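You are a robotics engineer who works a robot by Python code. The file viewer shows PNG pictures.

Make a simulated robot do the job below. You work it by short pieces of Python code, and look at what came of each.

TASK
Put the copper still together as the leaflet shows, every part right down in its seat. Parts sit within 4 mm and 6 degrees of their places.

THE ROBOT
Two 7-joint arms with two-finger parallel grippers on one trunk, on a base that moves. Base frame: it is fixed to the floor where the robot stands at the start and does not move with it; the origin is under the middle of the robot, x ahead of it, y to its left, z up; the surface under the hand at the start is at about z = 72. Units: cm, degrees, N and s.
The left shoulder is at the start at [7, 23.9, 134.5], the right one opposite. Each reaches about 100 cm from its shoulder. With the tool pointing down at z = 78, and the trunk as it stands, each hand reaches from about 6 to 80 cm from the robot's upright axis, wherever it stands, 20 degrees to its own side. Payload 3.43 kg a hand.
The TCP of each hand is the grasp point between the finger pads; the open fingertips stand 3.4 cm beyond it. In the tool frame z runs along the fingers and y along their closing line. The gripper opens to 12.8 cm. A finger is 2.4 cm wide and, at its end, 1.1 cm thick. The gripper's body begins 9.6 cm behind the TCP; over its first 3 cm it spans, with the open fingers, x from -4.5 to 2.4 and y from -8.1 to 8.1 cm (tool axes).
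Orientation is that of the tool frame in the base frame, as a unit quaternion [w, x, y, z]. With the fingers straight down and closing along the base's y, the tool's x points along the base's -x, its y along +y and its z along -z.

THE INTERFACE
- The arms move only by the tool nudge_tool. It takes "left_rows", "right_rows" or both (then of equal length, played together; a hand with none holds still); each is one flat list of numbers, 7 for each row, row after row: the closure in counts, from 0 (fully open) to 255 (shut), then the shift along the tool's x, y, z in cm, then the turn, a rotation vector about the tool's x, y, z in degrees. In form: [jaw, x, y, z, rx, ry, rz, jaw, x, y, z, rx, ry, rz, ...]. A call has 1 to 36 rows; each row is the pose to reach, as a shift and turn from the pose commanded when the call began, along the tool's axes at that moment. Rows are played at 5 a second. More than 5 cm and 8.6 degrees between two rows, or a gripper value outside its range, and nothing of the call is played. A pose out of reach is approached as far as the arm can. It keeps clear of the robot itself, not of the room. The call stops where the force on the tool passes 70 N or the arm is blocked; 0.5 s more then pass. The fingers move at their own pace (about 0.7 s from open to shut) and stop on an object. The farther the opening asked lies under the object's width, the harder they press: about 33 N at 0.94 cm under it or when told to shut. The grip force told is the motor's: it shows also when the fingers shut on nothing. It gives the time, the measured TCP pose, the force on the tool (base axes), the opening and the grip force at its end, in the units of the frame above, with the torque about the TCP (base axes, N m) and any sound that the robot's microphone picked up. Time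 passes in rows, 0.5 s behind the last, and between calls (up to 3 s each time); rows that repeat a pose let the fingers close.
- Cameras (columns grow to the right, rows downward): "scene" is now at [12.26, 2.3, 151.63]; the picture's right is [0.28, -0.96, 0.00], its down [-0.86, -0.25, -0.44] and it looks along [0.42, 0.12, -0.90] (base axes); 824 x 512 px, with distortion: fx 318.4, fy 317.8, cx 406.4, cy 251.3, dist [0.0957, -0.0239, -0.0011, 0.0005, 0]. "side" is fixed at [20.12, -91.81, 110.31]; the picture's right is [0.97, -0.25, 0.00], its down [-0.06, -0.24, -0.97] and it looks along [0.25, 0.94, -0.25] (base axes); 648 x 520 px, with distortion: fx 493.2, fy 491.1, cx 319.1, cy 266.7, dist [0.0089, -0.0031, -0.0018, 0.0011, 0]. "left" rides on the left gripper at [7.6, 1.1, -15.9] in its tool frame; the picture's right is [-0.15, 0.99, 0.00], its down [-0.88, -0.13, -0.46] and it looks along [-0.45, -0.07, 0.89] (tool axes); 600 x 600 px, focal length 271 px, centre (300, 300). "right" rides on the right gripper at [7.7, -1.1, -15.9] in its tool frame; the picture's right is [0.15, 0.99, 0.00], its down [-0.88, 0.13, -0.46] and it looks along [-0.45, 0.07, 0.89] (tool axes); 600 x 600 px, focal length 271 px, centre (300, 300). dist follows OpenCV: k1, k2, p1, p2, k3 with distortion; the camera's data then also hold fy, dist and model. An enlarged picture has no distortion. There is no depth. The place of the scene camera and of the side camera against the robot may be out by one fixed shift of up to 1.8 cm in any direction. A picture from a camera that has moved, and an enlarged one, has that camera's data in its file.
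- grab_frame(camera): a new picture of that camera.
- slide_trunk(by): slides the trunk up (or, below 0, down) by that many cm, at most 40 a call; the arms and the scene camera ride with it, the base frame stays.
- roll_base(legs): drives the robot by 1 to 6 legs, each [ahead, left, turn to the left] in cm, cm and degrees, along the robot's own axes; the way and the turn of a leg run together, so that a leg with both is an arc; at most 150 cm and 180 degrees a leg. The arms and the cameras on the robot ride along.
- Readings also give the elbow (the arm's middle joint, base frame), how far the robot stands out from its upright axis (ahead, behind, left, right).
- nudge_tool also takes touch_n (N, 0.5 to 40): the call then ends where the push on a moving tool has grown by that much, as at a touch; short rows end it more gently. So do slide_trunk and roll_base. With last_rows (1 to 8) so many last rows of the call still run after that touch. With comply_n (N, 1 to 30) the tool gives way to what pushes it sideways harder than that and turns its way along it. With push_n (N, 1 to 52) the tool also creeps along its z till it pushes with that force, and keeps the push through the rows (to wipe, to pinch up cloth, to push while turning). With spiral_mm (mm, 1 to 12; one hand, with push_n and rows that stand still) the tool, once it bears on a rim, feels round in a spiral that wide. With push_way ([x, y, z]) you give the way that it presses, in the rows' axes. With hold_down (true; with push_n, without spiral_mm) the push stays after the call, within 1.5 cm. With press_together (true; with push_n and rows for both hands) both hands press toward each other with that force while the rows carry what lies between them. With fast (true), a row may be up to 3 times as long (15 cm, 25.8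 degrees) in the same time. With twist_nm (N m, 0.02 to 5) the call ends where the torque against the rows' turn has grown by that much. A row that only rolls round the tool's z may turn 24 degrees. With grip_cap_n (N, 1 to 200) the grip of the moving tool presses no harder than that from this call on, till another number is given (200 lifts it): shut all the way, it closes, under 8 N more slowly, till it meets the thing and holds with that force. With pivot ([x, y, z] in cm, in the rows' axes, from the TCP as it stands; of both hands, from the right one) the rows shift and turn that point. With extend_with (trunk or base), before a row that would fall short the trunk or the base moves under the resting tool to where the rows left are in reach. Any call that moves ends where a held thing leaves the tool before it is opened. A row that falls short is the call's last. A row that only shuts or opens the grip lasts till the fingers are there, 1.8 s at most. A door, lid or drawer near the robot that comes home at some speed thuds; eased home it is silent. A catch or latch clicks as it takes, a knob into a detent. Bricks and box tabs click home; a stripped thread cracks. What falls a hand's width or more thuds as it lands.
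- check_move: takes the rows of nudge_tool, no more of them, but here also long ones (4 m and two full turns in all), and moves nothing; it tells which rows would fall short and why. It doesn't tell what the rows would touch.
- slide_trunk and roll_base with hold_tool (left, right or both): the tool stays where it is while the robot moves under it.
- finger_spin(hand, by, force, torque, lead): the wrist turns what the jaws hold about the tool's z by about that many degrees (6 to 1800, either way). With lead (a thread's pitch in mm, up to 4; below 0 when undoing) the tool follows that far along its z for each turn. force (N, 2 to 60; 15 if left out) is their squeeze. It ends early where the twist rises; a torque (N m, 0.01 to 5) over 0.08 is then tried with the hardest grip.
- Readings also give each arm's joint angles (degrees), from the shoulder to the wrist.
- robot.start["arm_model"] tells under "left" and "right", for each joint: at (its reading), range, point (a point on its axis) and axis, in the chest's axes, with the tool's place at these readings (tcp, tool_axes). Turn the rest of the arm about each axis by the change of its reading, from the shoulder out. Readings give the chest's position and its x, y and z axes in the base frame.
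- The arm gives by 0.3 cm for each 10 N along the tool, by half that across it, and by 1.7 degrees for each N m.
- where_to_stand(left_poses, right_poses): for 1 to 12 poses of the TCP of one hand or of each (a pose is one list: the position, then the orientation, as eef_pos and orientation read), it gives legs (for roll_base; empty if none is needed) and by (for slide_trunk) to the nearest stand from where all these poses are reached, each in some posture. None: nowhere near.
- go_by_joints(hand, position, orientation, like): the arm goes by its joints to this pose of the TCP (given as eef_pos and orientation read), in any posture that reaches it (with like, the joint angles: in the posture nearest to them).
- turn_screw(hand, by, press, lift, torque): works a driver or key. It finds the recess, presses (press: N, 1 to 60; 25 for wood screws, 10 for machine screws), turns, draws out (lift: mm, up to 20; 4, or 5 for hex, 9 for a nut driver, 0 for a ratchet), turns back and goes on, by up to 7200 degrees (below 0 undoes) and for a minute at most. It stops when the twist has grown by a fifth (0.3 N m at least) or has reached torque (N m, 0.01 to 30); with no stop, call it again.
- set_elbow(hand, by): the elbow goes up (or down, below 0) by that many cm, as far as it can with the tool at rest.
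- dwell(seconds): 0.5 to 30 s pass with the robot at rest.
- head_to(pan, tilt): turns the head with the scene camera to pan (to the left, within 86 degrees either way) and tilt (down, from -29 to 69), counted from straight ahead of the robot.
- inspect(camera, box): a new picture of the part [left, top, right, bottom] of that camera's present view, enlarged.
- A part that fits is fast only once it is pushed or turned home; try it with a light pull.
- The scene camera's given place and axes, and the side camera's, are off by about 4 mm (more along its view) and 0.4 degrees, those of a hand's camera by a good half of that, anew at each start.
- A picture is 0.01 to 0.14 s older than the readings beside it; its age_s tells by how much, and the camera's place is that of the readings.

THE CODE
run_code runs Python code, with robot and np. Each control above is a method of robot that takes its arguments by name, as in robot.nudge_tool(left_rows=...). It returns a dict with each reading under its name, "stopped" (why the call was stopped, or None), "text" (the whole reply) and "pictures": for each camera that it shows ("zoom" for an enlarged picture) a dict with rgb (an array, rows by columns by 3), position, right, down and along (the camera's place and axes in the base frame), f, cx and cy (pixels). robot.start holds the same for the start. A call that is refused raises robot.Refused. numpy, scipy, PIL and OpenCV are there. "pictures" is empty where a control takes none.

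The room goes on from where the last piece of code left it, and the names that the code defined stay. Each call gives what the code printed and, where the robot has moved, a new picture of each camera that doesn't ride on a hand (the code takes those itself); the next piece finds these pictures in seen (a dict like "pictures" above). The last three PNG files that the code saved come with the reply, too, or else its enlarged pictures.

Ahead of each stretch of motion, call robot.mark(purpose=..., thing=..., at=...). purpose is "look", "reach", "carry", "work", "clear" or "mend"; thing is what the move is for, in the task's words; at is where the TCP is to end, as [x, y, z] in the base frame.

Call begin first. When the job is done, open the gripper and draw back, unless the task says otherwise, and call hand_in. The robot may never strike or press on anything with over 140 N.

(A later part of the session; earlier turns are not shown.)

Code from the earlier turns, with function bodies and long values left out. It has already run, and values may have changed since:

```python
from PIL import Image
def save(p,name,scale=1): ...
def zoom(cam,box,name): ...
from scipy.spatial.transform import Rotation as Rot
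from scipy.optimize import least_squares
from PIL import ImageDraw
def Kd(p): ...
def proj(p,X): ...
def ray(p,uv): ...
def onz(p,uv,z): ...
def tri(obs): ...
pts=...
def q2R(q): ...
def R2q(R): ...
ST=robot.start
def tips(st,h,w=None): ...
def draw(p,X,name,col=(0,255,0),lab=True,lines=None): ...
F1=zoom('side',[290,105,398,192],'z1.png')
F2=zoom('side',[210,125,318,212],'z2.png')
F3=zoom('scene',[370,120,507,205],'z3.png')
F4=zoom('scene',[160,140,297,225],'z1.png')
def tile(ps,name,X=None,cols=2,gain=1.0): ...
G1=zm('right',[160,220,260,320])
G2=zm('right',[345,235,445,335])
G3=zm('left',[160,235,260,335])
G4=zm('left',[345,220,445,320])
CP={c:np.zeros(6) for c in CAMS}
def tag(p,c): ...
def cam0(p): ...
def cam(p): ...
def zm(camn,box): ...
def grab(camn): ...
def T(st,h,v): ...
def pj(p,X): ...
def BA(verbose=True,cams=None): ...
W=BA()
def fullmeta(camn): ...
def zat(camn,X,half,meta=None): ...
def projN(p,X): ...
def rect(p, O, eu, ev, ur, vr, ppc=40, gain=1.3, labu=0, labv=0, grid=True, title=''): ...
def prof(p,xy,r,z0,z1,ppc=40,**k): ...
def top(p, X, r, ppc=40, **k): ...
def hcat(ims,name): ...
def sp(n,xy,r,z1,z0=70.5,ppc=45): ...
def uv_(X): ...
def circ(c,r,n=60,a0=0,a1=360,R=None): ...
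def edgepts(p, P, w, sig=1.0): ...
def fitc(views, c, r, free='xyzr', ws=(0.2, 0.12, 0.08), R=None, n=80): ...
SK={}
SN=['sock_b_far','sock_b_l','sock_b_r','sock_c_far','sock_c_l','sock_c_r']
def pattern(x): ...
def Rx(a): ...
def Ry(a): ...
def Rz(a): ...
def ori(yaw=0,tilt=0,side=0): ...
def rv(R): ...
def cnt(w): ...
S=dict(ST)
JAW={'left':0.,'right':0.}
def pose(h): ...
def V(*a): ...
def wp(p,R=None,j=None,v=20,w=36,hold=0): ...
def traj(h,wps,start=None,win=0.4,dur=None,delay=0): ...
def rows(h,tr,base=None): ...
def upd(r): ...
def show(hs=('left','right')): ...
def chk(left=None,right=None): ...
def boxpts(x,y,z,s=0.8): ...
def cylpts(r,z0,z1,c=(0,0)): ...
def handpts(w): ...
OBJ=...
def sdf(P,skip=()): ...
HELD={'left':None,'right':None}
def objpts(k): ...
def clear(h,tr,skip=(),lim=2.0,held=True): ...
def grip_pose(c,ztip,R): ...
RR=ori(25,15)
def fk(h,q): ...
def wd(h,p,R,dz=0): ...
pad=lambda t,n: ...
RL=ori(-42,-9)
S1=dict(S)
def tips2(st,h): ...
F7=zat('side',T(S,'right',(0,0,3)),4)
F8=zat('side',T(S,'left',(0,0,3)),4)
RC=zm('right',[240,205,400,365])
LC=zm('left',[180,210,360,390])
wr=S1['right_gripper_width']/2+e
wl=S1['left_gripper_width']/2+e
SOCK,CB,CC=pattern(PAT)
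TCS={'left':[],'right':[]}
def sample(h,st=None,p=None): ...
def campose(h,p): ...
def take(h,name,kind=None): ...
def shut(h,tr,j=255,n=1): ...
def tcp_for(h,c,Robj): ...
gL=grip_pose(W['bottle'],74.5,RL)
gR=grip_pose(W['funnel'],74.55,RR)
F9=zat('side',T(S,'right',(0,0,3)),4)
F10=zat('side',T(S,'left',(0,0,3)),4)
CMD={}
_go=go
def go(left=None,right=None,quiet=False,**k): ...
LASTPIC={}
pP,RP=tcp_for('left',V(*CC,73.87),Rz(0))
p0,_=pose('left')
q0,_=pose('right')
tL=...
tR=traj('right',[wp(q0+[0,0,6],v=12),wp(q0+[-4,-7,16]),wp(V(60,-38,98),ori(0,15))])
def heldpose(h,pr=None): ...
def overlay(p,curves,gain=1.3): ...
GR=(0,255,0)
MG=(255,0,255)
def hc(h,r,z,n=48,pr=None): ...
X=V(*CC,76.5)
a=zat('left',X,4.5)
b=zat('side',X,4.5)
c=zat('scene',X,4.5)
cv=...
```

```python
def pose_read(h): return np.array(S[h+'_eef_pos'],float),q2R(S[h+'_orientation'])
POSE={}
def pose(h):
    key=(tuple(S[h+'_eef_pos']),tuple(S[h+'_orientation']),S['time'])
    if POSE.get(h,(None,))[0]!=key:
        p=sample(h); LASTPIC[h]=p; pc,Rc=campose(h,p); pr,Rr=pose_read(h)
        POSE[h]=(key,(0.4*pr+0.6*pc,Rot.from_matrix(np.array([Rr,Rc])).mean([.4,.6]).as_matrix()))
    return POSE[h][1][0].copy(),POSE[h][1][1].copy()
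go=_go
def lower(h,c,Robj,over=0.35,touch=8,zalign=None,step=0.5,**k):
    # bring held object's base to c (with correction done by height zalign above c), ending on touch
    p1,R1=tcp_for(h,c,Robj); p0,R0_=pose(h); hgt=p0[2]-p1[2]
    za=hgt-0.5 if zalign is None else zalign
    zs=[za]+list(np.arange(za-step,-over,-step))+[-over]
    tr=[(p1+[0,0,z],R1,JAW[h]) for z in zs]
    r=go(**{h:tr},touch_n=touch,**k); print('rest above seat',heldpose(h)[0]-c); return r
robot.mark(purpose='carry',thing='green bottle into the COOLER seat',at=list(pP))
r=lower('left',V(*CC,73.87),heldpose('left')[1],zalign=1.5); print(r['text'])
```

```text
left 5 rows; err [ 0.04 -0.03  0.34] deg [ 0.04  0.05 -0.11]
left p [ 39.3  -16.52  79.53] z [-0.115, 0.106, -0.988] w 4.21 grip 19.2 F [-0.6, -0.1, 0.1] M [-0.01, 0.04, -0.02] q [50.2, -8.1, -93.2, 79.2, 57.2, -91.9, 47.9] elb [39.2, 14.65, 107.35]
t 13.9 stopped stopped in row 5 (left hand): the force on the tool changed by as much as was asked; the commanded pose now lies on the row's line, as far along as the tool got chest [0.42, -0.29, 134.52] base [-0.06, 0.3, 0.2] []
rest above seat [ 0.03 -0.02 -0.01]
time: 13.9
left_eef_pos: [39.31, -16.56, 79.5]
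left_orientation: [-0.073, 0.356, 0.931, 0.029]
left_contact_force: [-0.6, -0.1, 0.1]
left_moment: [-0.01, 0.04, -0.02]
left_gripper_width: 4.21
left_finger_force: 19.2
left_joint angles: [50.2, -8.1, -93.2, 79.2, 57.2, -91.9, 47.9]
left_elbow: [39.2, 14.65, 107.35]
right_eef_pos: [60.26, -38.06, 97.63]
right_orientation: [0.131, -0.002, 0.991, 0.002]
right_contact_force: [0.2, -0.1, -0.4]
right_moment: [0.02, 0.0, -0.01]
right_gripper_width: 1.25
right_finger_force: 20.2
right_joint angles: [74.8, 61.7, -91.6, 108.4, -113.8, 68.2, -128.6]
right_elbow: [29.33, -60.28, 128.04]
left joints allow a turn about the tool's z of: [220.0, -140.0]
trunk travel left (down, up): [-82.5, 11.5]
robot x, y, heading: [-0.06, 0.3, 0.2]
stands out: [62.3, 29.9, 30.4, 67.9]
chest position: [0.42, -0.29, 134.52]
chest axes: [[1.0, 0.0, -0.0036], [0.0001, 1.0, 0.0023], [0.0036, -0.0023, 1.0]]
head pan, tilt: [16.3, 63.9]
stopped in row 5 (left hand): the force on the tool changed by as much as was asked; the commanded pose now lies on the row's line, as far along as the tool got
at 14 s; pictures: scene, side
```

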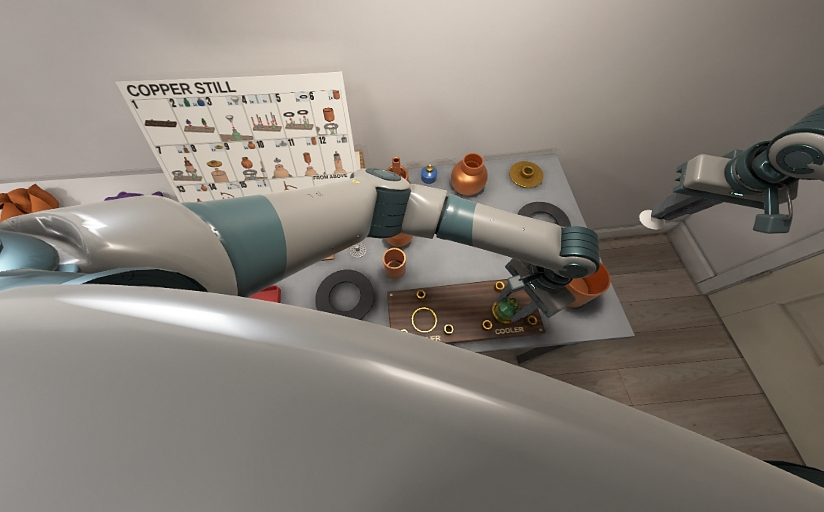

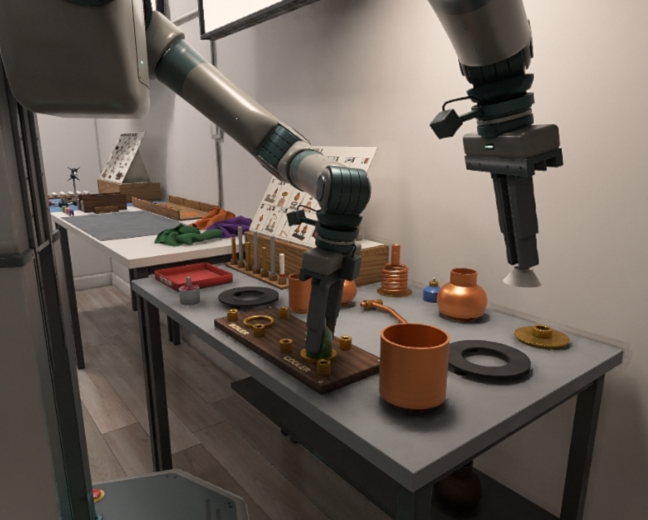

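```python
def put(h,c=None,kind=None):
    H=HELD[h]; OBJ[H['name']]=[kind or H['kind'],np.array(heldpose(h)[0] if c is None else c,float)]; HELD[h]=None
def opened(h,w,n=2):
    p,R=pose(h); return [(p,R,cnt(w))]*n
put('left',V(*CC,73.87))
RL=ori(15,20); gL=grip_pose(W['burner'],73.55,RL); p0,R0_=pose('left')
t0=opened('left',6.0,2)
tL=t0+traj('left',[wp(p0+[0,0,8],v=14),wp(V(52,-8,91),ori(-15,5)),wp(gL+[-4,-1.5,12],RL,cnt(6.6)),wp(gL+[-1,-.3,4.5],v=12)],start=t0[-1])
tL2=traj('left',[wp(gL,v=8)],start=tL[-1])
clear('left',tL+tL2); print([round(wd('left',p,R)) for p,R,j in tL+tL2]); r=chk(tL+tL2)
if 'short' not in r['text']:
    robot.mark(purpose='reach',thing='blue burner',at=list(gL))
    go(tL)
    a=zat('left',W['burner']-[0,0,2],4); b=zat('side',V(*CC,77),4.5); c=zat('side',W['burner'],5)
    cb=V(*W['burner'][:2],72); cv=[(circ(cb,2.45),GR),(circ(cb+[0,0,2.5],2.45),GR),(circ(cb+[0,0,4.75],1.07,24),GR),(tips2(S,'left'),MG)]
    hcat([overlay(a,cv),overlay(c,cv)],'z1.png'); prof(b,CC,5,73,83,50).save('z2.png')
```

```text
left clear: [((0.75, 1), ('hand', 'bottle')), ((0.85, 26), ('hand', 'burner')), ((0.92, 0), ('hand', 'sock3')), ((1.14, 26), ('hand', 'table')), ((1.2, 26), ('hand', 'boiler')), ((1.35, 1), ('hand', 'sock5')), ((1.44, 25), ('hand', 'coil'))]
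[64, 64, 63, 62, 61, 60, 59, 58, 57, 57, 57, 57, 57, 58, 59, 60, 62, 63, 64, 66, 67, 68, 68, 69, 70, 70, 71]
27 rows: every row is in reach
left 22 rows; err [ 0.04 -0.1   0.01] deg [-0.13  0.26 -0.46]
left p [73.29 11.91 81.25] z [0.327, 0.084, -0.941] w 6.51 grip 0.0 F [0.2, 0.5, -0.1] M [0.03, 0.04, 0.02] q [55.1, 16.8, -76.0, 67.9, 39.4, -72.0, 68.8] elb [41.91, 33.5, 111.21]
t 18.8 stopped None chest [0.6, -0.18, 134.48] base [-0.06, 0.3, 0.2] []
at 19 s; pictures: scene, side, z1.png, z2.png
```

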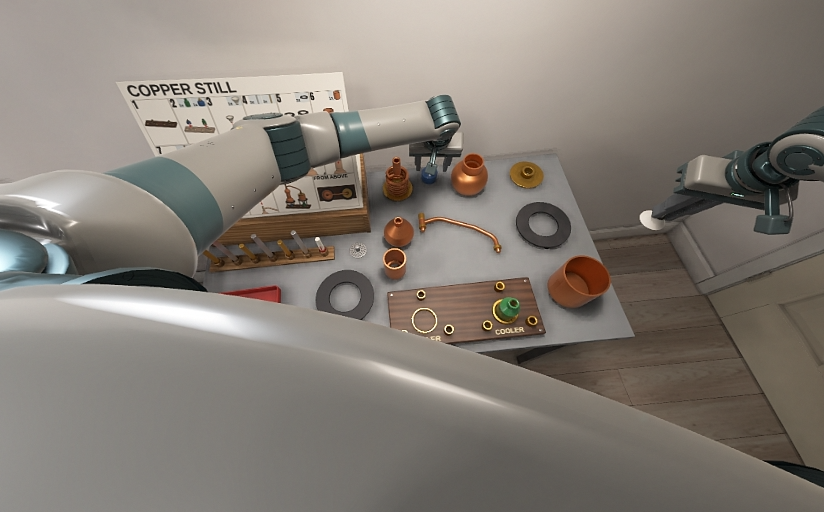

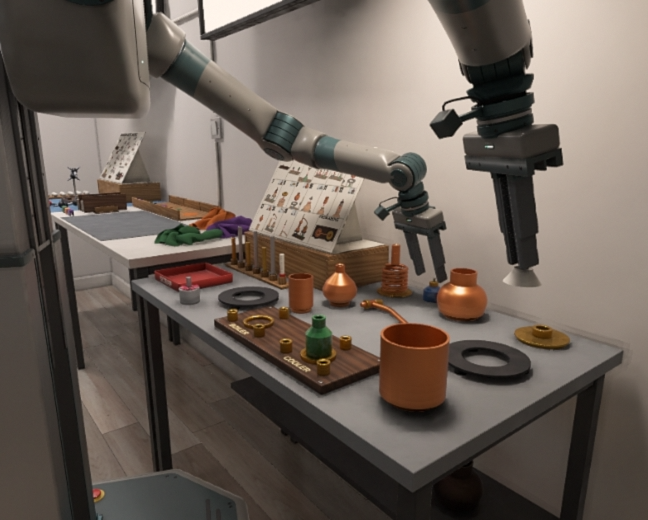

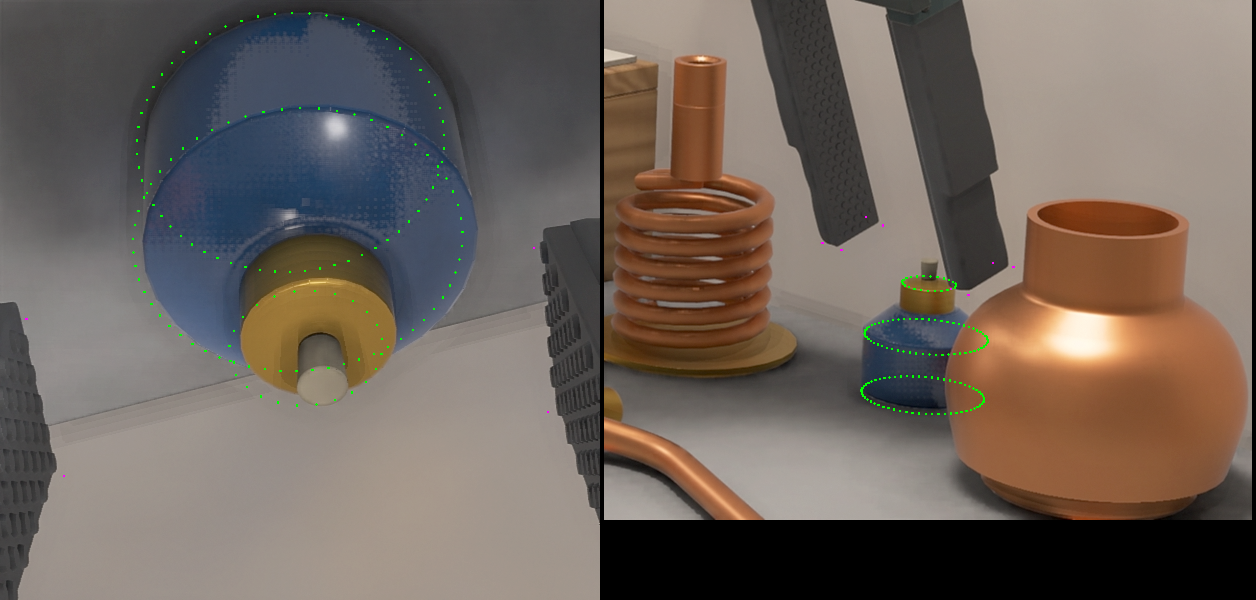

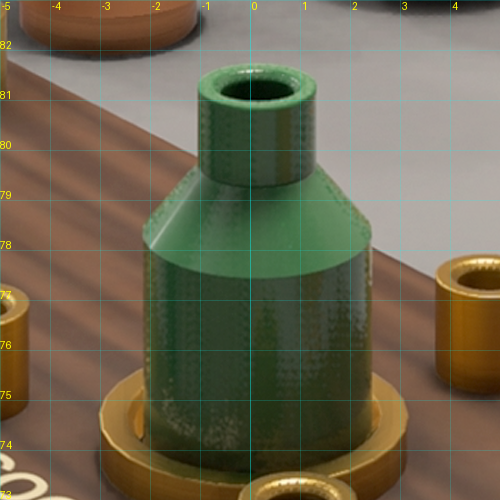

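```python
W['burner'][:2]+=V(-0.04,0.15); OBJ['burner'][1][:2]=W['burner'][:2]
gL=grip_pose(W['burner'],73.55,RL)
robot.mark(purpose='reach',thing='blue burner',at=list(gL))
go(shut('left',traj('left',[wp(gL,RL,cnt(6.0),v=8)]),n=2))
take('left','burner'); HELD['left']['p'][1]=0
assert 4.4<S['left_gripper_width']<5.1
pP,RP=tcp_for('left',V(*CB,73.87),Rz(-40)); p0,R0_=pose('left')
tL=traj('left',[wp(p0+[-1.5,-.5,5],v=11),wp(V(63,5,85.5),v=18),wp(V(44,0,86),RP),wp(pP+[1.5,-.3,5.5]),wp(pP+[0,0,2.0],v=9,hold=0.2)])
clear('left',tL); print([round(wd('left',p,R)) for p,R,j in tL]); r=chk(tL)
```

```text
left 7 rows; err [ 0.02  0.08 -0.09] deg [0.12 0.12 0.29]
left p [74.23 12.54 76.65] z [0.328, 0.092, -0.94] w 4.82 grip 21.4 F [0.1, -1.8, -0.2] M [0.0, -0.01, 0.0] q [52.9, 13.6, -75.9, 58.0, 37.7, -65.5, 66.2] elb [41.38, 30.85, 109.59]
t 21.1 stopped None chest [0.6, -0.19, 134.47] base [-0.06, 0.3, 0.2] []
burner in tool [ 0.53 -0.09  4.76] w 4.82
left clear: [((0.29, 0), ('held', 'table')), ((1.33, 0), ('hand', 'table'))]
[70, 69, 67, 65, 63, 61, 58, 56, 53, 50, 48, 46, 43, 41, 39, 38, 39, 39, 39, 39]
20 rows: every row is in reach
at 21 s; pictures: scene, side
```

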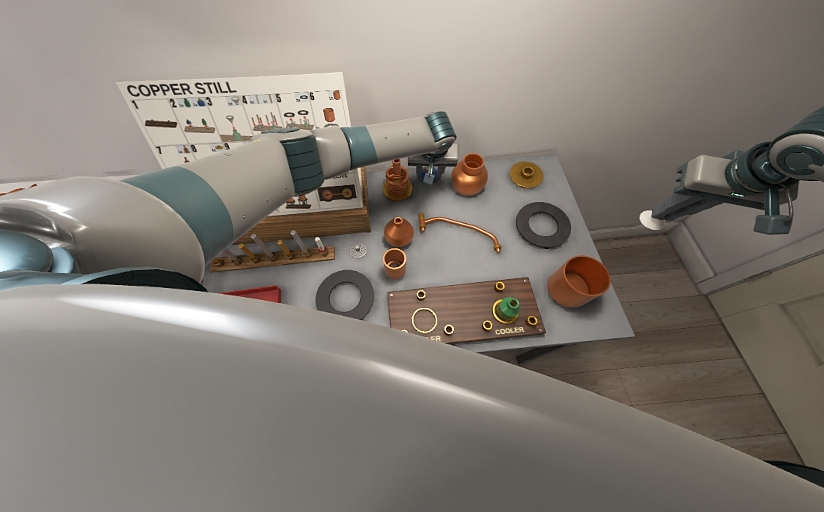

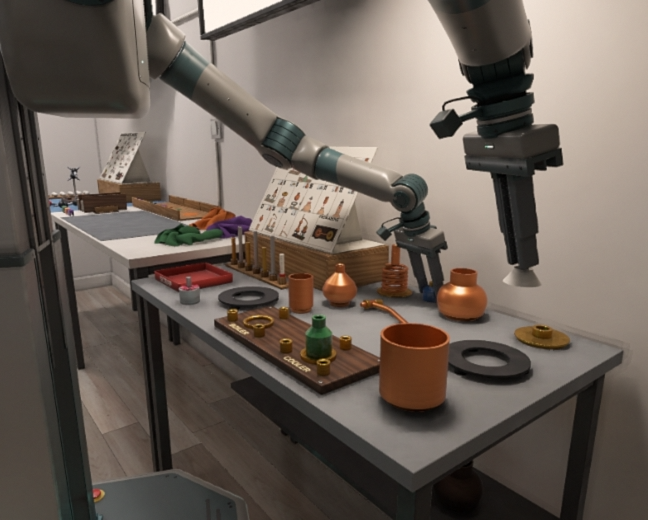

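```python
robot.mark(purpose='carry',thing='blue burner to the BOILER seat',at=list(pP))
go(tL)
X=V(*CB,76); a=zat('left',X,4.5); b=zat('side',X,4.5)
cv=[(hc('left',2.47,0),GR),(hc('left',2.47,2.5),GR),(hc('left',1.07,4.7),GR),(circ(V(*CB,74.65),3.06),MG)]+[(circ(V(*s,75.87),1.07,24),MG) for s in SOCK[:3]]
hcat([overlay(a,cv),overlay(b,cv)],'z1.png'); print(heldpose('left')[0]-V(*CB,73.87))
for i in range(3):
    a=zat('left',V(*SOCK[i],75.87),2); print(i,fitc([a],V(*SOCK[i],75.87),1.06,'xy')[0][:2]-SOCK[i])
```

```text
left 20 rows; err [-0.06 -0.01 -0.23] deg [-0.12 -0.39  0.02]
left p [29.89  2.8  80.29] z [0.317, -0.142, -0.938] w 4.82 grip 21.4 F [-0.2, -0.3, -1.1] M [0.0, 0.02, -0.02] q [37.0, 24.8, -103.1, 129.3, 10.5, -93.0, 81.0] elb [30.66, 38.85, 102.1]
t 25.4 stopped None chest [0.45, -0.18, 134.4] base [-0.06, 0.3, 0.2] []
[-0.03 -0.02  1.78]
0 [-0.12 -0.15]
1 [-0.15  0.1 ]
2 [-0.16  0.13]
at 25 s; pictures: scene, side, z1.png
```

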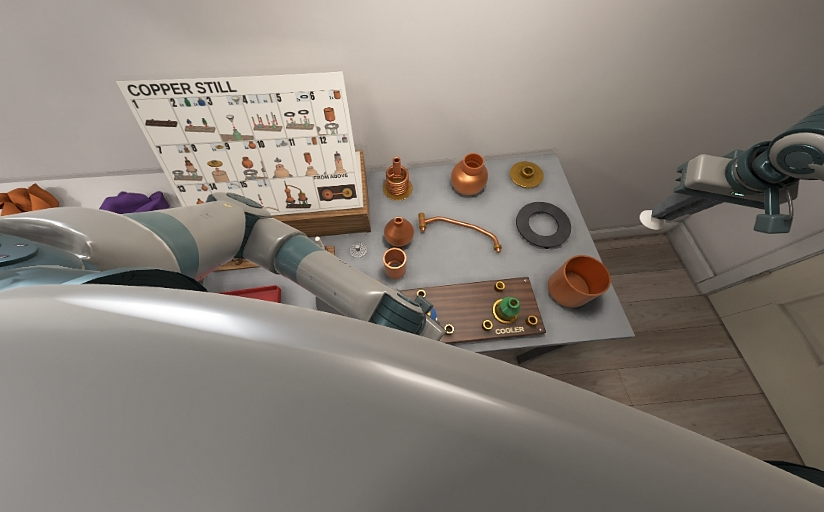

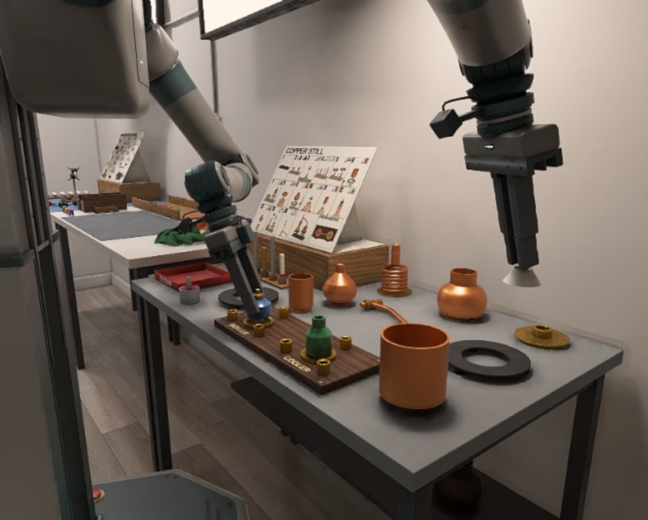

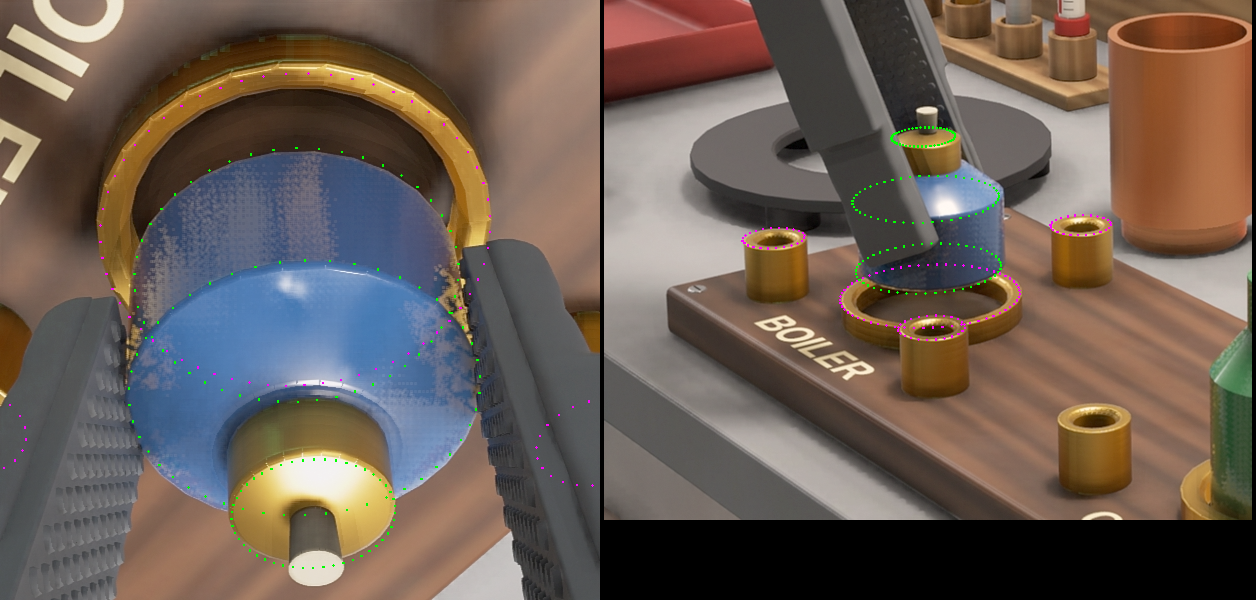

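```python
robot.mark(purpose='carry',thing='blue burner into the BOILER seat',at=list(pP))
r=lower('left',V(*(CB+[-0.01,0.05]),73.87),heldpose('left')[1],zalign=1.2,over=0.5)
b=zat('side',V(*CB,76),4.5); prof(b,CB,5,72,81,60).save('z1.png')
```

```text
left 5 rows; err [0.15 0.03 0.41] deg [ 0.02 -0.06 -0.08]
left p [30.05  2.89 78.42] z [0.318, -0.142, -0.937] w 4.82 grip 21.3 F [0.8, -0.5, -0.5] M [0.03, 0.01, 0.01] q [35.8, 25.2, -103.4, 126.6, 9.0, -90.3, 80.4] elb [29.92, 39.39, 101.54]
t 27.2 stopped stopped in row 5 (left hand): the force on the tool changed by as much as was asked; the commanded pose now lies on the row's line, as far along as the tool got chest [0.47, -0.18, 134.39] base [-0.06, 0.3, 0.2] []
rest above seat [ 0.15  0.03 -0.09]
at 27 s; pictures: scene, side, z1.png
```

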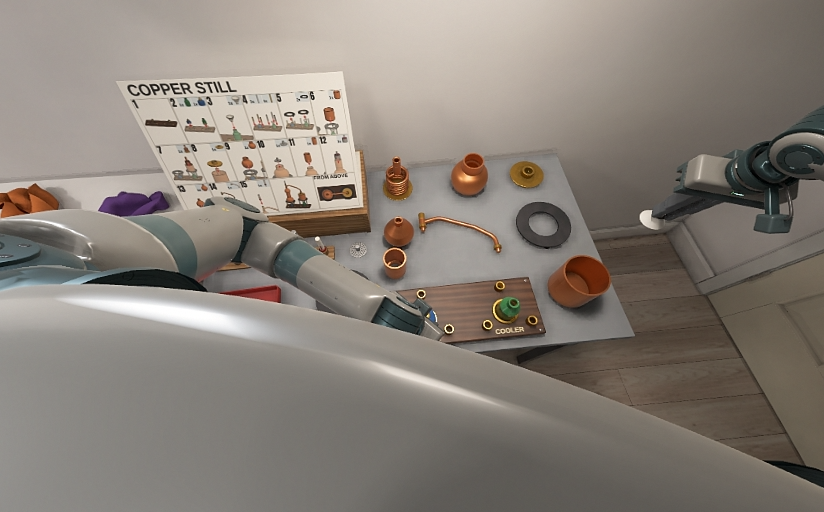

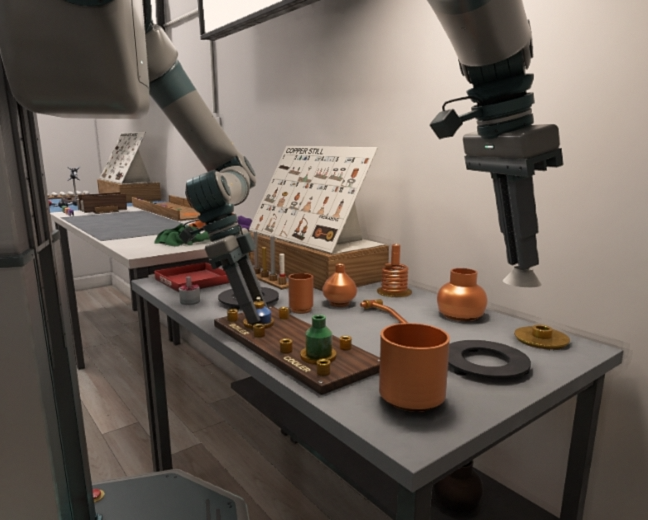

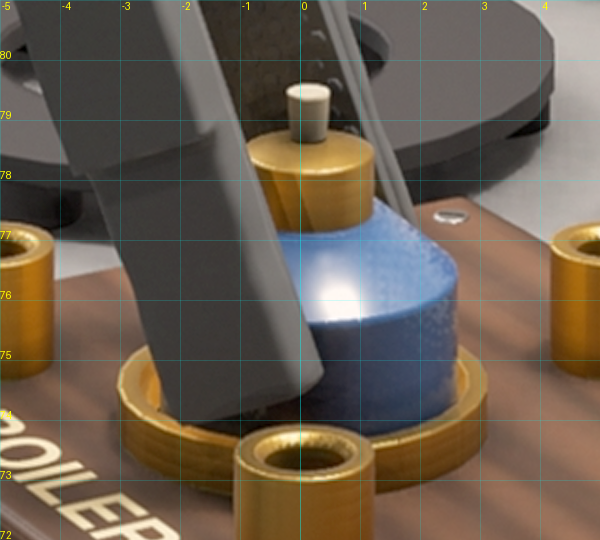

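```python
put('left',V(*CB,73.87))
M=V(47,-4,101); Rf=Rx(90)@Rz(-25)
pR,RRh=tcp_for('right',M,Rf); print(RRh.round(2))
RLh=Rx(-90)@ori(0,15); pLh=M-2.4*RLh[:,2]
p0,R0_=pose('left'); t0=opened('left',6.2,2)
tL=t0+traj('left',[wp(p0+[-1,.4,7],v=13),wp(V(38,8,97),Rx(-40)@ori(-10,18)),wp(pLh+[-1,7,0],RLh,cnt(6.6)),wp(pLh+[0,2.8,0],v=10,hold=.2)],start=t0[-1])
tR=traj('right',[wp(V(52,-22,100),Rx(50)@ori(0,15)),wp(pR,RRh)],dur=len(tL)-3,delay=0.3)
clear('left',tL); clear('right',tR); print([round(wd('left',p,R)) for p,R,j in tL],[round(wd('right',p,R)) for p,R,j in tR]); r=chk(tL,tR)
```

```text
[[-0.97  0.    0.26]
 [ 0.26  0.    0.97]
 [ 0.    1.   -0.  ]]
left clear: [((0.53, 0), ('hand', 'burner')), ((0.86, 0), ('hand', 'sock2')), ((0.93, 1), ('hand', 'board')), ((1.86, 0), ('hand', 'sock0'))]
right clear: []
[41, 41, 40, 39, 37, 35, 33, 32, 31, 31, 31, 33, 34, 36, 39, 41, 43, 45, 46, 47, 47, 47, 47] [51, 51, 51, 50, 49, 49, 48, 48, 47, 47, 46, 46, 46, 46, 46, 46, 47, 47, 47, 48]
23 rows: every row is in reach
at 27 s; pictures: scene, side
```

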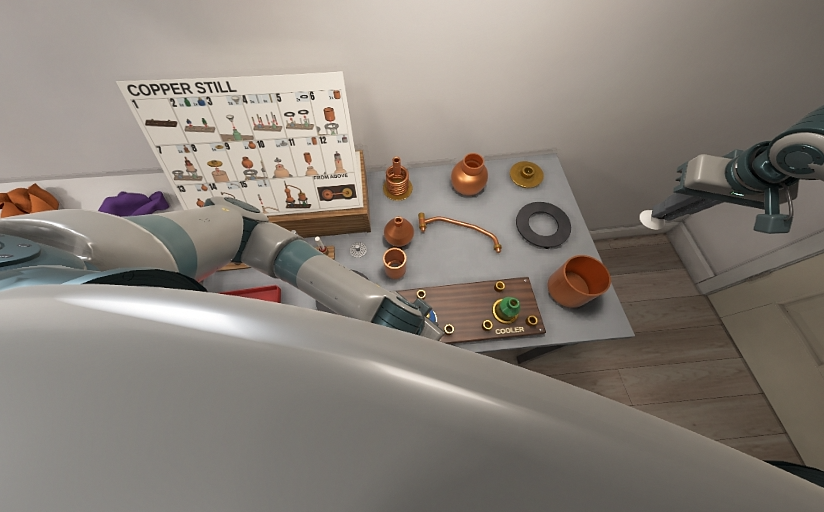

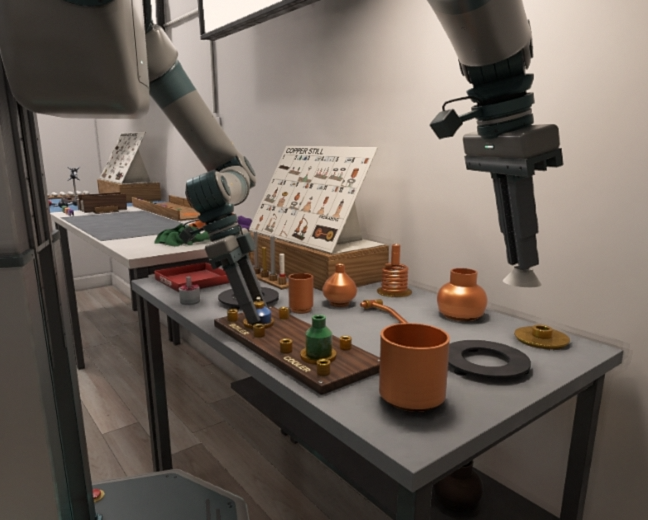

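```python
tL=t0+traj('left',[wp(p0+[0,0,6.5],v=13),wp(V(41,6,96),Rx(-40)@ori(-10,18)),wp(pLh+[-1,7,0],RLh,cnt(6.6)),wp(pLh+[0,2.8,0],v=10,hold=.2)],start=t0[-1])
tR=traj('right',[wp(V(52,-22,100),Rx(50)@ori(0,15)),wp(pR,RRh)],dur=len(tL)-3,delay=0.3)
clear('left',tL); r=chk(tL,tR); assert 'short' not in r['text']
robot.mark(purpose='reach',thing='funnel, handed from the right hand to the left to turn it over',at=list(pLh))
go(tL,tR)
Mf,Rf_=heldpose('right'); print(Mf,Rf_[:,2])
a=zat('left',Mf,4); b=zat('right',Mf,4); c=zat('scene',Mf,6)
cv=[(hc('right',2.38,0),GR),(hc('right',1.2,2.05,24),GR),(hc('right',.67,3.4,16),GR),(tips2(S,'left'),MG)]
hcat([overlay(a,cv),overlay(b,cv)],'z1.png'); overlay(c,cv).save('z2.png'); HO=(a,b,c)
```

```text
left clear: [((0.53, 0), ('hand', 'burner')), ((0.86, 0), ('hand', 'sock2')), ((0.93, 1), ('hand', 'board')), ((1.86, 0), ('hand', 'sock0'))]
23 rows: every row is in reach
left 23 rows; err [-0.1   0.06 -0.06] deg [ 0.16  0.01 -0.14]
right 23 rows; err [-0.09 -0.08 -0.03] deg [-0.32 -0.01 -0.19]
left p [ 46.28   1.18 100.94] z [0.256, -0.967, -0.003] w 6.56 grip 0.1 F [-0.7, 0.8, 0.3] M [0.02, 0.02, 0.0] q [51.7, 48.0, -99.3, 115.8, 55.8, 20.2, 82.6] elb [30.9, 53.54, 114.92]
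right p [ 46.03  -9.92 100.98] z [0.263, 0.965, -0.006] w 1.25 grip 20.1 F [0.2, 0.2, -0.3] M [0.02, -0.01, -0.03] q [2.1, 40.8, -27.0, 114.9, -59.2, 38.9, -172.4] elb [11.23, -50.85, 101.07]
t 32.9 stopped None chest [0.28, 0.01, 134.36] base [-0.06, 0.3, 0.2] []
[ 46.93  -4.08 100.94] [-0.   -1.    0.01]
at 33 s; pictures: scene, side, z1.png, z2.png
```

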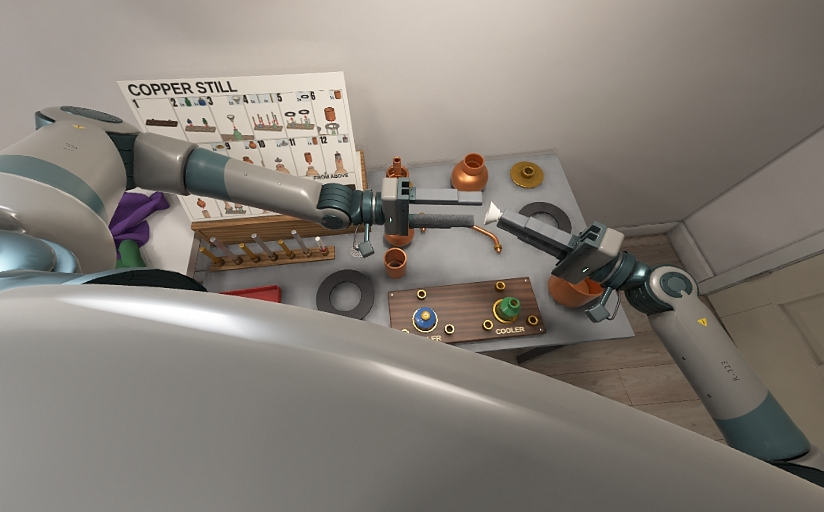

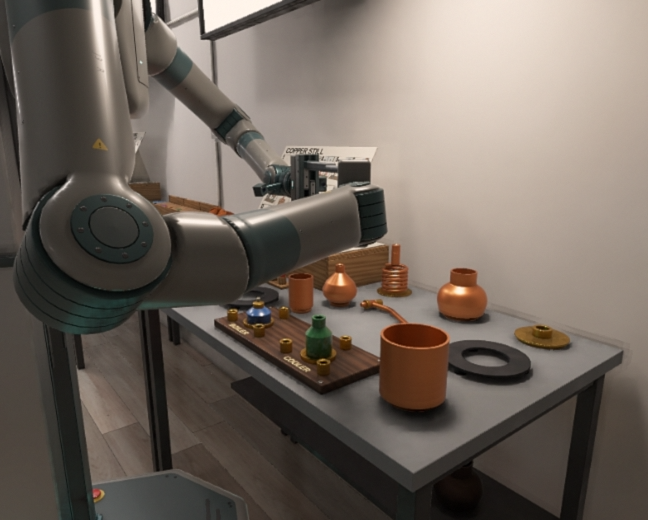

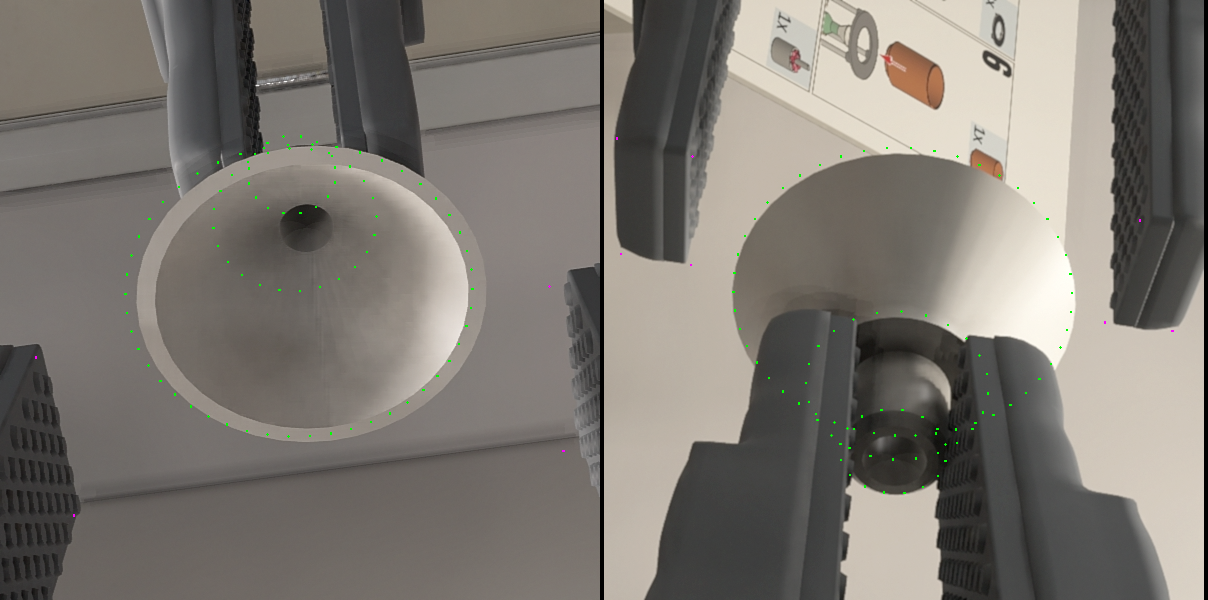

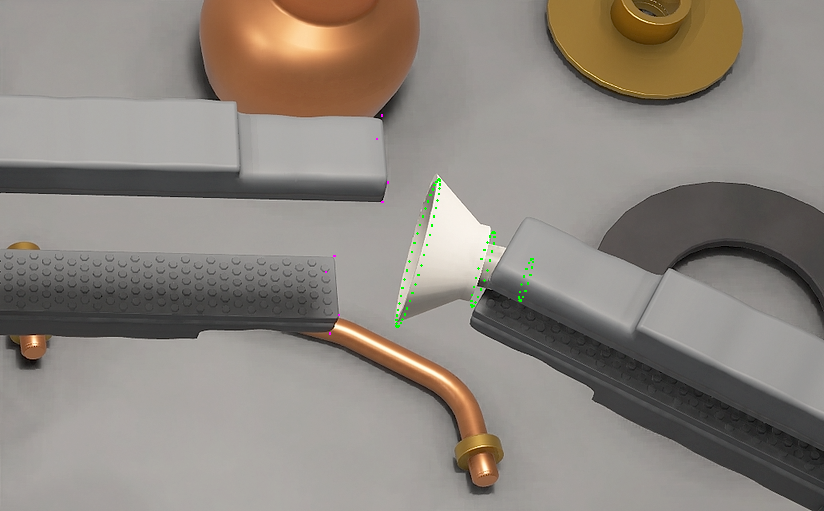

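```python
for h in TCS:
    t=np.array([a for a,b in TCS[h]]); Q=Rot.from_matrix(np.array([b for a,b in TCS[h]])); print(h,t.mean(0),t.std(0),np.degrees((Q*Q.mean().inv()).as_rotvec()).std(0)); print(t.T)
def tipsp(pr,w):
    p,R=pr; return np.array([p+R@V(x,s*(w/2+.07),3.38) for s in(-1,1) for x in(-1.14,1.14)])
a,b,c=HO
print(projN(a,tipsp(campose('left',a),S['left_gripper_width'])))
print(projN(b,tipsp(campose('right',b),S['right_gripper_width'])))
print(projN(G3,tipsp(campose('left',G3),12.81))[:2],projN(G4,tipsp(campose('left',G4),12.81))[2:])
print(projN(LC,tipsp(campose('left',LC),5.88)))
```

```text
left [  7.65   1.13 -15.86] [0.1  0.1  0.07] [0.07 0.07 0.09]
[[  7.5    7.6    7.63   7.58   7.58   7.64   7.8    7.82   7.61   7.61   7.76]
 [  1.03   1.09   1.18   1.2    1.2    1.18   1.1    1.1    0.89   1.26   1.23]
 [-15.77 -15.78 -15.78 -15.93 -15.93 -15.89 -15.95 -15.91 -15.92 -15.78 -15.86]]
right [  7.7   -1.15 -15.98] [0.04 0.07 0.1 ] [0.08 0.06 0.09]
[[  7.61   7.69   7.72   7.74   7.75   7.7 ]
 [ -1.13  -1.25  -1.23  -1.11  -1.12  -1.05]
 [-15.93 -15.93 -15.88 -15.95 -15.95 -16.2 ]]
[[ 74.55 511.18]
 [ 36.25 352.47]
 [575.77 445.11]
 [562.27 279.33]]
[[229.1  489.5 ]
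 [251.53 325.48]
 [333.66 502.94]
 [361.28 340.33]]
[[370.12 391.02]
 [321.   235.46]] [[229.21 353.29]
 [228.08 184.04]]
[[278.59 282.16]
 [257.99 193.8 ]
 [528.77 249.19]
 [520.55 157.29]]
at 33 s; pictures: none, as the robot has not moved
```

```python
TC={h:(V(7.66,s*1.14,-15.9),Rot.from_matrix(np.array([b for a_,b in TCS[h]])).mean().as_matrix()) for h,s in(('left',1),('right',-1))}
def campose(h,p):
    t,Q=TC[h]; c,R=cam0(p); Rt=R.T@Q; return c-Rt@t,Rt
def pose(h):
    key=(tuple(S[h+'_eef_pos']),tuple(S[h+'_orientation']),S['time'])
    if POSE.get(h,(None,))[0]!=key:
        p=sample(h); LASTPIC[h]=p; POSE[h]=(key,campose(h,p))
    return POSE[h][1][0].copy(),POSE[h][1][1].copy()
POSE.clear()
def TP(pic,h,v):
    p,R=campose(h,pic); return p+R@V(*v)
a_=1.14;zt=3.38;e=0.07;w0=6.41+e; a,b,c=HO; wl2=S['left_gripper_width']/2+e; wr2=S['right_gripper_width']/2+e
KN=[(G1,(328,176),TP(G1,'right',(a_,-w0,zt)),2),(G1,(329,349),TP(G1,'right',(-a_,-w0,zt)),2),(G2,(252,229),TP(G1,'right',(a_,w0,zt)),2),(G2,(197,389),TP(G1,'right',(-a_,w0,zt)),2),
(G3,(323,228),TP(G3,'left',(a_,-w0,zt)),2),(G3,(370,388),TP(G3,'left',(-a_,-w0,zt)),2),(G4,(234,174),TP(G3,'left',(a_,w0,zt)),2),(G4,(233,342),TP(G3,'left',(-a_,w0,zt)),2),
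(RC,(140,198),TP(RC,'right',(a_,-wr,zt)),1.5),(RC,(326,226),TP(RC,'right',(a_,wr,zt)),1.5),(LC,(260,190),TP(LC,'left',(a_,-wl,zt)),1.5),(LC,(524,152),TP(LC,'left',(a_,wl,zt)),1.5),
(a,(41,345),TP(a,'left',(a_,-wl2,zt)),2),(a,(567,270),TP(a,'left',(a_,wl2,zt)),2),
(b,(253,319),TP(b,'right',(a_,-wr2,zt)),2.5),(b,(363,336),TP(b,'right',(a_,wr2,zt)),2.5),
(F7,(268,269),TP(RC,'right',(a_,wr,zt)),2),(F7,(344,292),TP(RC,'right',(a_,-wr,zt)),2),(F8,(393,261),TP(LC,'left',(-a_,wl,zt)),2),(F8,(351,245),TP(LC,'left',(a_,wl,zt)),2),
(F1,(407.5,393.3),TP(G1,'right',(0,-6.98,3.4)),1.5),(F1,(287.5,372.5),TP(G1,'right',(0,6.98,3.4)),1.5),(F2,(318.5,387),TP(G3,'left',(0,-6.98,3.4)),1.5),
(F3,(566,366),TP(G1,'right',(a_,-w0,zt)),2.5),(F3,(166,269),TP(G1,'right',(a_,w0,zt)),2.5),(F4,(231,339),TP(G3,'left',(a_,w0,zt)),2.5),(F4,(267,289),TP(G3,'left',(-a_,w0,zt)),2.5),
(b,(83,262),TP(a,'left',(a_,wl2,zt)) if 0 else TP(a,'left',(a_,-wl2,zt)),4)]
KN=KN[:-1]
xf,e1,k=fitc([a],heldpose('right')[0],2.38,'xyz',ws=(.3,.15,.08),R=heldpose('right')[1]); print(xf,e1,k)
pts['fun_mouth']=[(a,tuple(projN(a,xf[None,:3])[0]))]
for pic in(b,c):
    x2,e2,k=fitc([pic],xf[:3],2.38,'xz' if pic is b else 'xy',ws=(.3,.15,.08),R=heldpose('right')[1]); print(x2,e2,k); pts['fun_mouth'].append((pic,tuple(projN(pic,x2[None,:3])[0])))
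Wb=BA()
```

```text
[ 47.39  -4.85 100.88   2.38] 0.89 61
[ 47.37  -4.85 101.04   2.38] 1.65 19
[ 46.5   -4.71 100.88   2.38] 0.61 10
scene [ 0.46  0.37 -0.87  0.16 -0.06  0.37]
side [-0.53 -0.41 -0.68  0.39  0.22  0.16]
left [ 0.15 -0.03 -0.24  0.1   0.28  0.18]
right [ 0.03 -0.07 -0.09  0.09  0.17  0.01]
sock_b_far [36.78  4.65 75.94] [0.7, 1.1, 0.7, 0.5]
sock_b_r [30.33 -3.97 75.86] [0.0, 0.0]
sock_c_far [ 44.64 -13.72  76.  ] [0.5, 0.7]
sock_c_l [ 33.96 -12.44  75.96] [0.2, 0.3]
sock_c_r [ 38.19 -22.29  76.  ] [0.4, 0.6]
onion [52.23 15.29 81.89] [0.3, 0.3, 0.1]
column [42.34 13.24 80.32] [2.1, 0.4, 1.9]
funnel [67.59  8.46 75.46] [1.2, 0.6, 1.3, 0.5]
burner [75.42 12.62 77.72] [1.1, 0.2, 0.5, 0.4]
boiler [76.12  0.8  82.55] [0.7, 1.4, 0.3]
coil [68.49 20.78 84.65] [1.3, 2.0, 1.7]
lid [ 84.14 -15.74  74.88] [0.3, 0.4, 0.2]
bottle [22.22 32.59 79.32] [0.4, 0.4, 0.4]
basket [17.48 26.03 78.29] [3.7, 1.0, 0.7]
thermo [41.64 33.4  80.87] [0.4, 0.4, 0.1]
rod1 [39.92 37.57 85.17] [0.3, 0.8, 0.1]
rod2 [38.13 41.71 81.15] [0.6, 0.3, 1.0, 0.5]
rod3 [36.37 45.82 85.14] [0.9, 1.1, 0.8]
rod4 [34.56 49.94 81.18] [0.3, 0.3]
rod5 [32.84 54.23 85.02] [0.5, 0.5]
rod6 [31.05 58.26 81.11] [0.4, 0.5]
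sieve [45.28 25.14 74.35] [0.1, 0.2, 0.9]
screw_fl [35.   11.96 73.84] [0.5, 1.0, 0.7, 0.7]
screw_fr [ 48.69 -20.    74.06] [0.1, 0.1]
screw_nr [ 37.07 -25.07  73.93] [0.0, 0.1]
sock_b_l [26.19  5.94 75.96] [0.3, 0.2]
fun_mouth [ 47.46  -4.8  100.97] [1.0, 3.3, 19.8]
[[1.3, 0.8], [-0.1, -0.8], [-3.1, 1.7], [2.6, -0.4], [0.3, -0.9], [2.3, -4.3], [0.9, 1.2], [2.8, 3.7], [1.4, 1.6], [0.0, -0.6], [-0.1, -0.9], [-0.6, 0.5], [-1.3, -1.0], [0.6, 0.6], [0.5, 1.5], [0.9, -0.0], [-1.5, 1.5], [-2.6, 0.3], [-2.3, -0.5], [-1.7, 1.8], [0.5, -0.3], [-0.7, -2.4], [1.2, 2.6], [-2.9, 2.8], [-7.5, 4.6], [0.6, -0.2], [0.8, -2.4]]
at 33 s; pictures: none, as the robot has not moved
```

```python
CPn=dict(CP)
CP.update(scene=V(0.2,0.79,-0.89,-0.09,-0.14,0.2),left=V(0.17,-0.19,-0.36,0.28,0.19,0.13),right=V(0.03,-0.11,-0.13,0.1,0.1,-0.25))
pts['fun_mouth']=[(p,tuple(projN(p,Mf[None])[0]+d)) for p,d in((a,V(12.5,3)),(b,V(1,6)),(c,V(-2,-4)))]
CP.update(CPn); Wb=BA()
for n in SN:
    x,e,k=fitc(SK[n],Wb[n],1.07); Wb[n]=x[:3]
s=least_squares(lambda x:(pattern(x)[0]-np.array([Wb[n][:2] for n in SN])).ravel(),[35,-7,23,6.2,20]); print(s.x,s.fun,[round(Wb[n][2],2) for n in SN]); print(pattern(s.x))
```

```text
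scene [ 0.31  0.79 -0.77 -0.11 -0.13  0.26]
side [-0.64 -0.38 -0.73  0.38  0.17  0.14]
left [ 0.12 -0.02 -0.24  0.08  0.21  0.18]
right [ 0.   -0.07 -0.09  0.1   0.1  -0.14]
sock_b_far [36.77  4.73 75.9 ] [1.2, 1.2, 0.6, 0.6]
sock_b_r [30.29 -3.87 75.77] [0.2, 0.2]
sock_c_far [ 44.6  -13.66  75.89] [0.3, 0.4]
sock_c_l [ 33.9  -12.35  75.87] [0.1, 0.1]
sock_c_r [ 38.12 -22.21  75.9 ] [0.1, 0.2]
onion [52.24 15.34 81.86] [0.6, 0.3, 0.2]
column [42.34 13.3  80.3 ] [1.5, 0.3, 1.7]
funnel [67.61  8.48 75.43] [1.1, 0.4, 1.4, 0.5]
burner [75.45 12.63 77.7 ] [0.9, 0.1, 0.6, 0.5]
boiler [76.13  0.8  82.53] [0.6, 1.6, 0.4]
coil [68.53 20.8  84.63] [1.4, 1.7, 1.6]
lid [ 84.13 -15.75  74.84] [0.7, 0.4, 0.2]
bottle [22.23 32.59 79.32] [0.6, 0.4, 0.4]
basket [17.49 26.03 78.29] [4.0, 0.8, 0.8]
thermo [41.65 33.42 80.87] [0.4, 0.5, 0.1]
rod1 [39.92 37.59 85.16] [0.1, 0.6, 0.2]
rod2 [38.14 41.72 81.15] [0.6, 0.2, 0.7, 0.4]
rod3 [36.38 45.83 85.14] [0.8, 0.8, 0.7]
rod4 [34.59 49.93 81.19] [0.4, 0.5]
rod5 [32.86 54.21 85.03] [0.5, 0.5]
rod6 [31.09 58.23 81.12] [0.2, 0.2]
sieve [45.28 25.18 74.35] [0.1, 0.3, 1.0]
screw_fl [35.   12.02 73.82] [0.3, 0.8, 0.7, 0.3]
screw_fr [ 48.64 -19.94  73.96] [0.2, 0.3]
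screw_nr [ 37.   -24.97  73.84] [0.3, 0.5]
sock_b_l [26.17  6.04 75.92] [0.3, 0.3]
fun_mouth [ 47.1   -4.06 100.91] [3.7, 2.3, 0.7]
[[0.8, 1.6], [-0.3, 0.1], [-3.3, 0.2], [2.7, -1.8], [0.5, -1.2], [2.4, -4.4], [1.0, 1.1], [2.8, 3.6], [1.3, 1.6], [-0.1, -1.0], [0.1, -1.0], [-0.4, 0.4], [-1.1, -1.3], [0.8, 0.5], [0.3, 1.3], [0.7, -0.5], [-1.5, 1.1], [-2.7, -0.1], [-2.3, -0.5], [-1.8, 1.9], [1.0, -0.4], [-0.6, -2.4], [1.0, 2.7], [-0.7, -2.4], [-5.8, 0.5], [0.4, -1.5], [0.7, -3.5]]
[34.98 -6.91 23.1   6.2  19.99] [ 0.03  0.   -0.02  0.01 -0.02 -0.01  0.02 -0.03 -0.01 -0.02  0.    0.05] [np.float64(75.83), np.float64(75.83), np.float64(75.88), np.float64(75.97), np.float64(75.95), np.float64(75.86)]
(array([[ 36.77,   4.71],
       [ 26.1 ,   6.01],
       [ 30.31,  -3.88],
       [ 44.61, -13.67],
       [ 33.94, -12.38],
       [ 38.16, -22.26]]), array([31.06,  2.28]), array([ 38.9 , -16.11]))
at 33 s; pictures: none, as the robot has not moved
```

```python
PAT=s.x; SOCK,CB,CC=pattern(PAT)
for n in['basket','column','onion','boiler','coil','lid','sieve','thermo']+['rod%d'%i for i in range(1,7)]: W[n]=Wb[n]; OBJ[n][1][:2]=W[n][:2]
for i in range(6): OBJ['sock%d'%i][1][:2]=SOCK[i]
OBJ['bottle'][1][:2]=CC; OBJ['burner'][1][:2]=CB
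M=Wb['fun_mouth']; Rf=heldpose('right')[1]
pLh=M-2.35*RLh[:,2]
robot.mark(purpose='reach',thing='funnel rim',at=list(pLh))
go(shut('left',traj('left',[wp(pLh,RLh,cnt(5.9),v=6)]),n=2),grip_cap_n=16)
show(['right'])
a=zat('left',M,4); c=zat('scene',M,6); b=zat('right',M,4)
cv=[(circ(M,2.38,48,R=Rf),GR),(circ(M+2.05*Rf[:,2],1.2,24,R=Rf),GR),(tipsp(pose('left'),S['left_gripper_width']),MG)]
hcat([overlay(a,cv),overlay(b,cv)],'z1.png'); overlay(c,cv).save('z2.png')
```

```text
left 7 rows; err [ 0.01 -0.17  0.04] deg [-0.25  0.21  0.31]
left p [ 46.5   -1.96 100.95] z [0.264, -0.965, 0.003] w 4.66 grip 15.6 F [1.9, 0.9, 0.0] M [0.01, 0.0, 0.04] q [47.5, 44.4, -93.9, 115.3, 59.4, 15.9, 78.1] elb [31.21, 51.56, 112.14]
t 35.6 stopped None chest [0.28, -0.01, 134.36] base [-0.06, 0.3, 0.2] []
right p [ 46.02 -10.   100.94] z [0.264, 0.965, -0.005] w 1.25 grip 19.8 F [-0.4, -1.2, 0.4] M [0.06, -0.03, 0.07] q [2.1, 40.8, -26.9, 114.8, -59.1, 39.1, -172.5] elb [11.23, -50.85, 101.07]
t 35.6 stopped None chest [0.28, -0.01, 134.36] base [-0.06, 0.3, 0.2] []
at 36 s; pictures: scene, side, z1.png, z2.png
```

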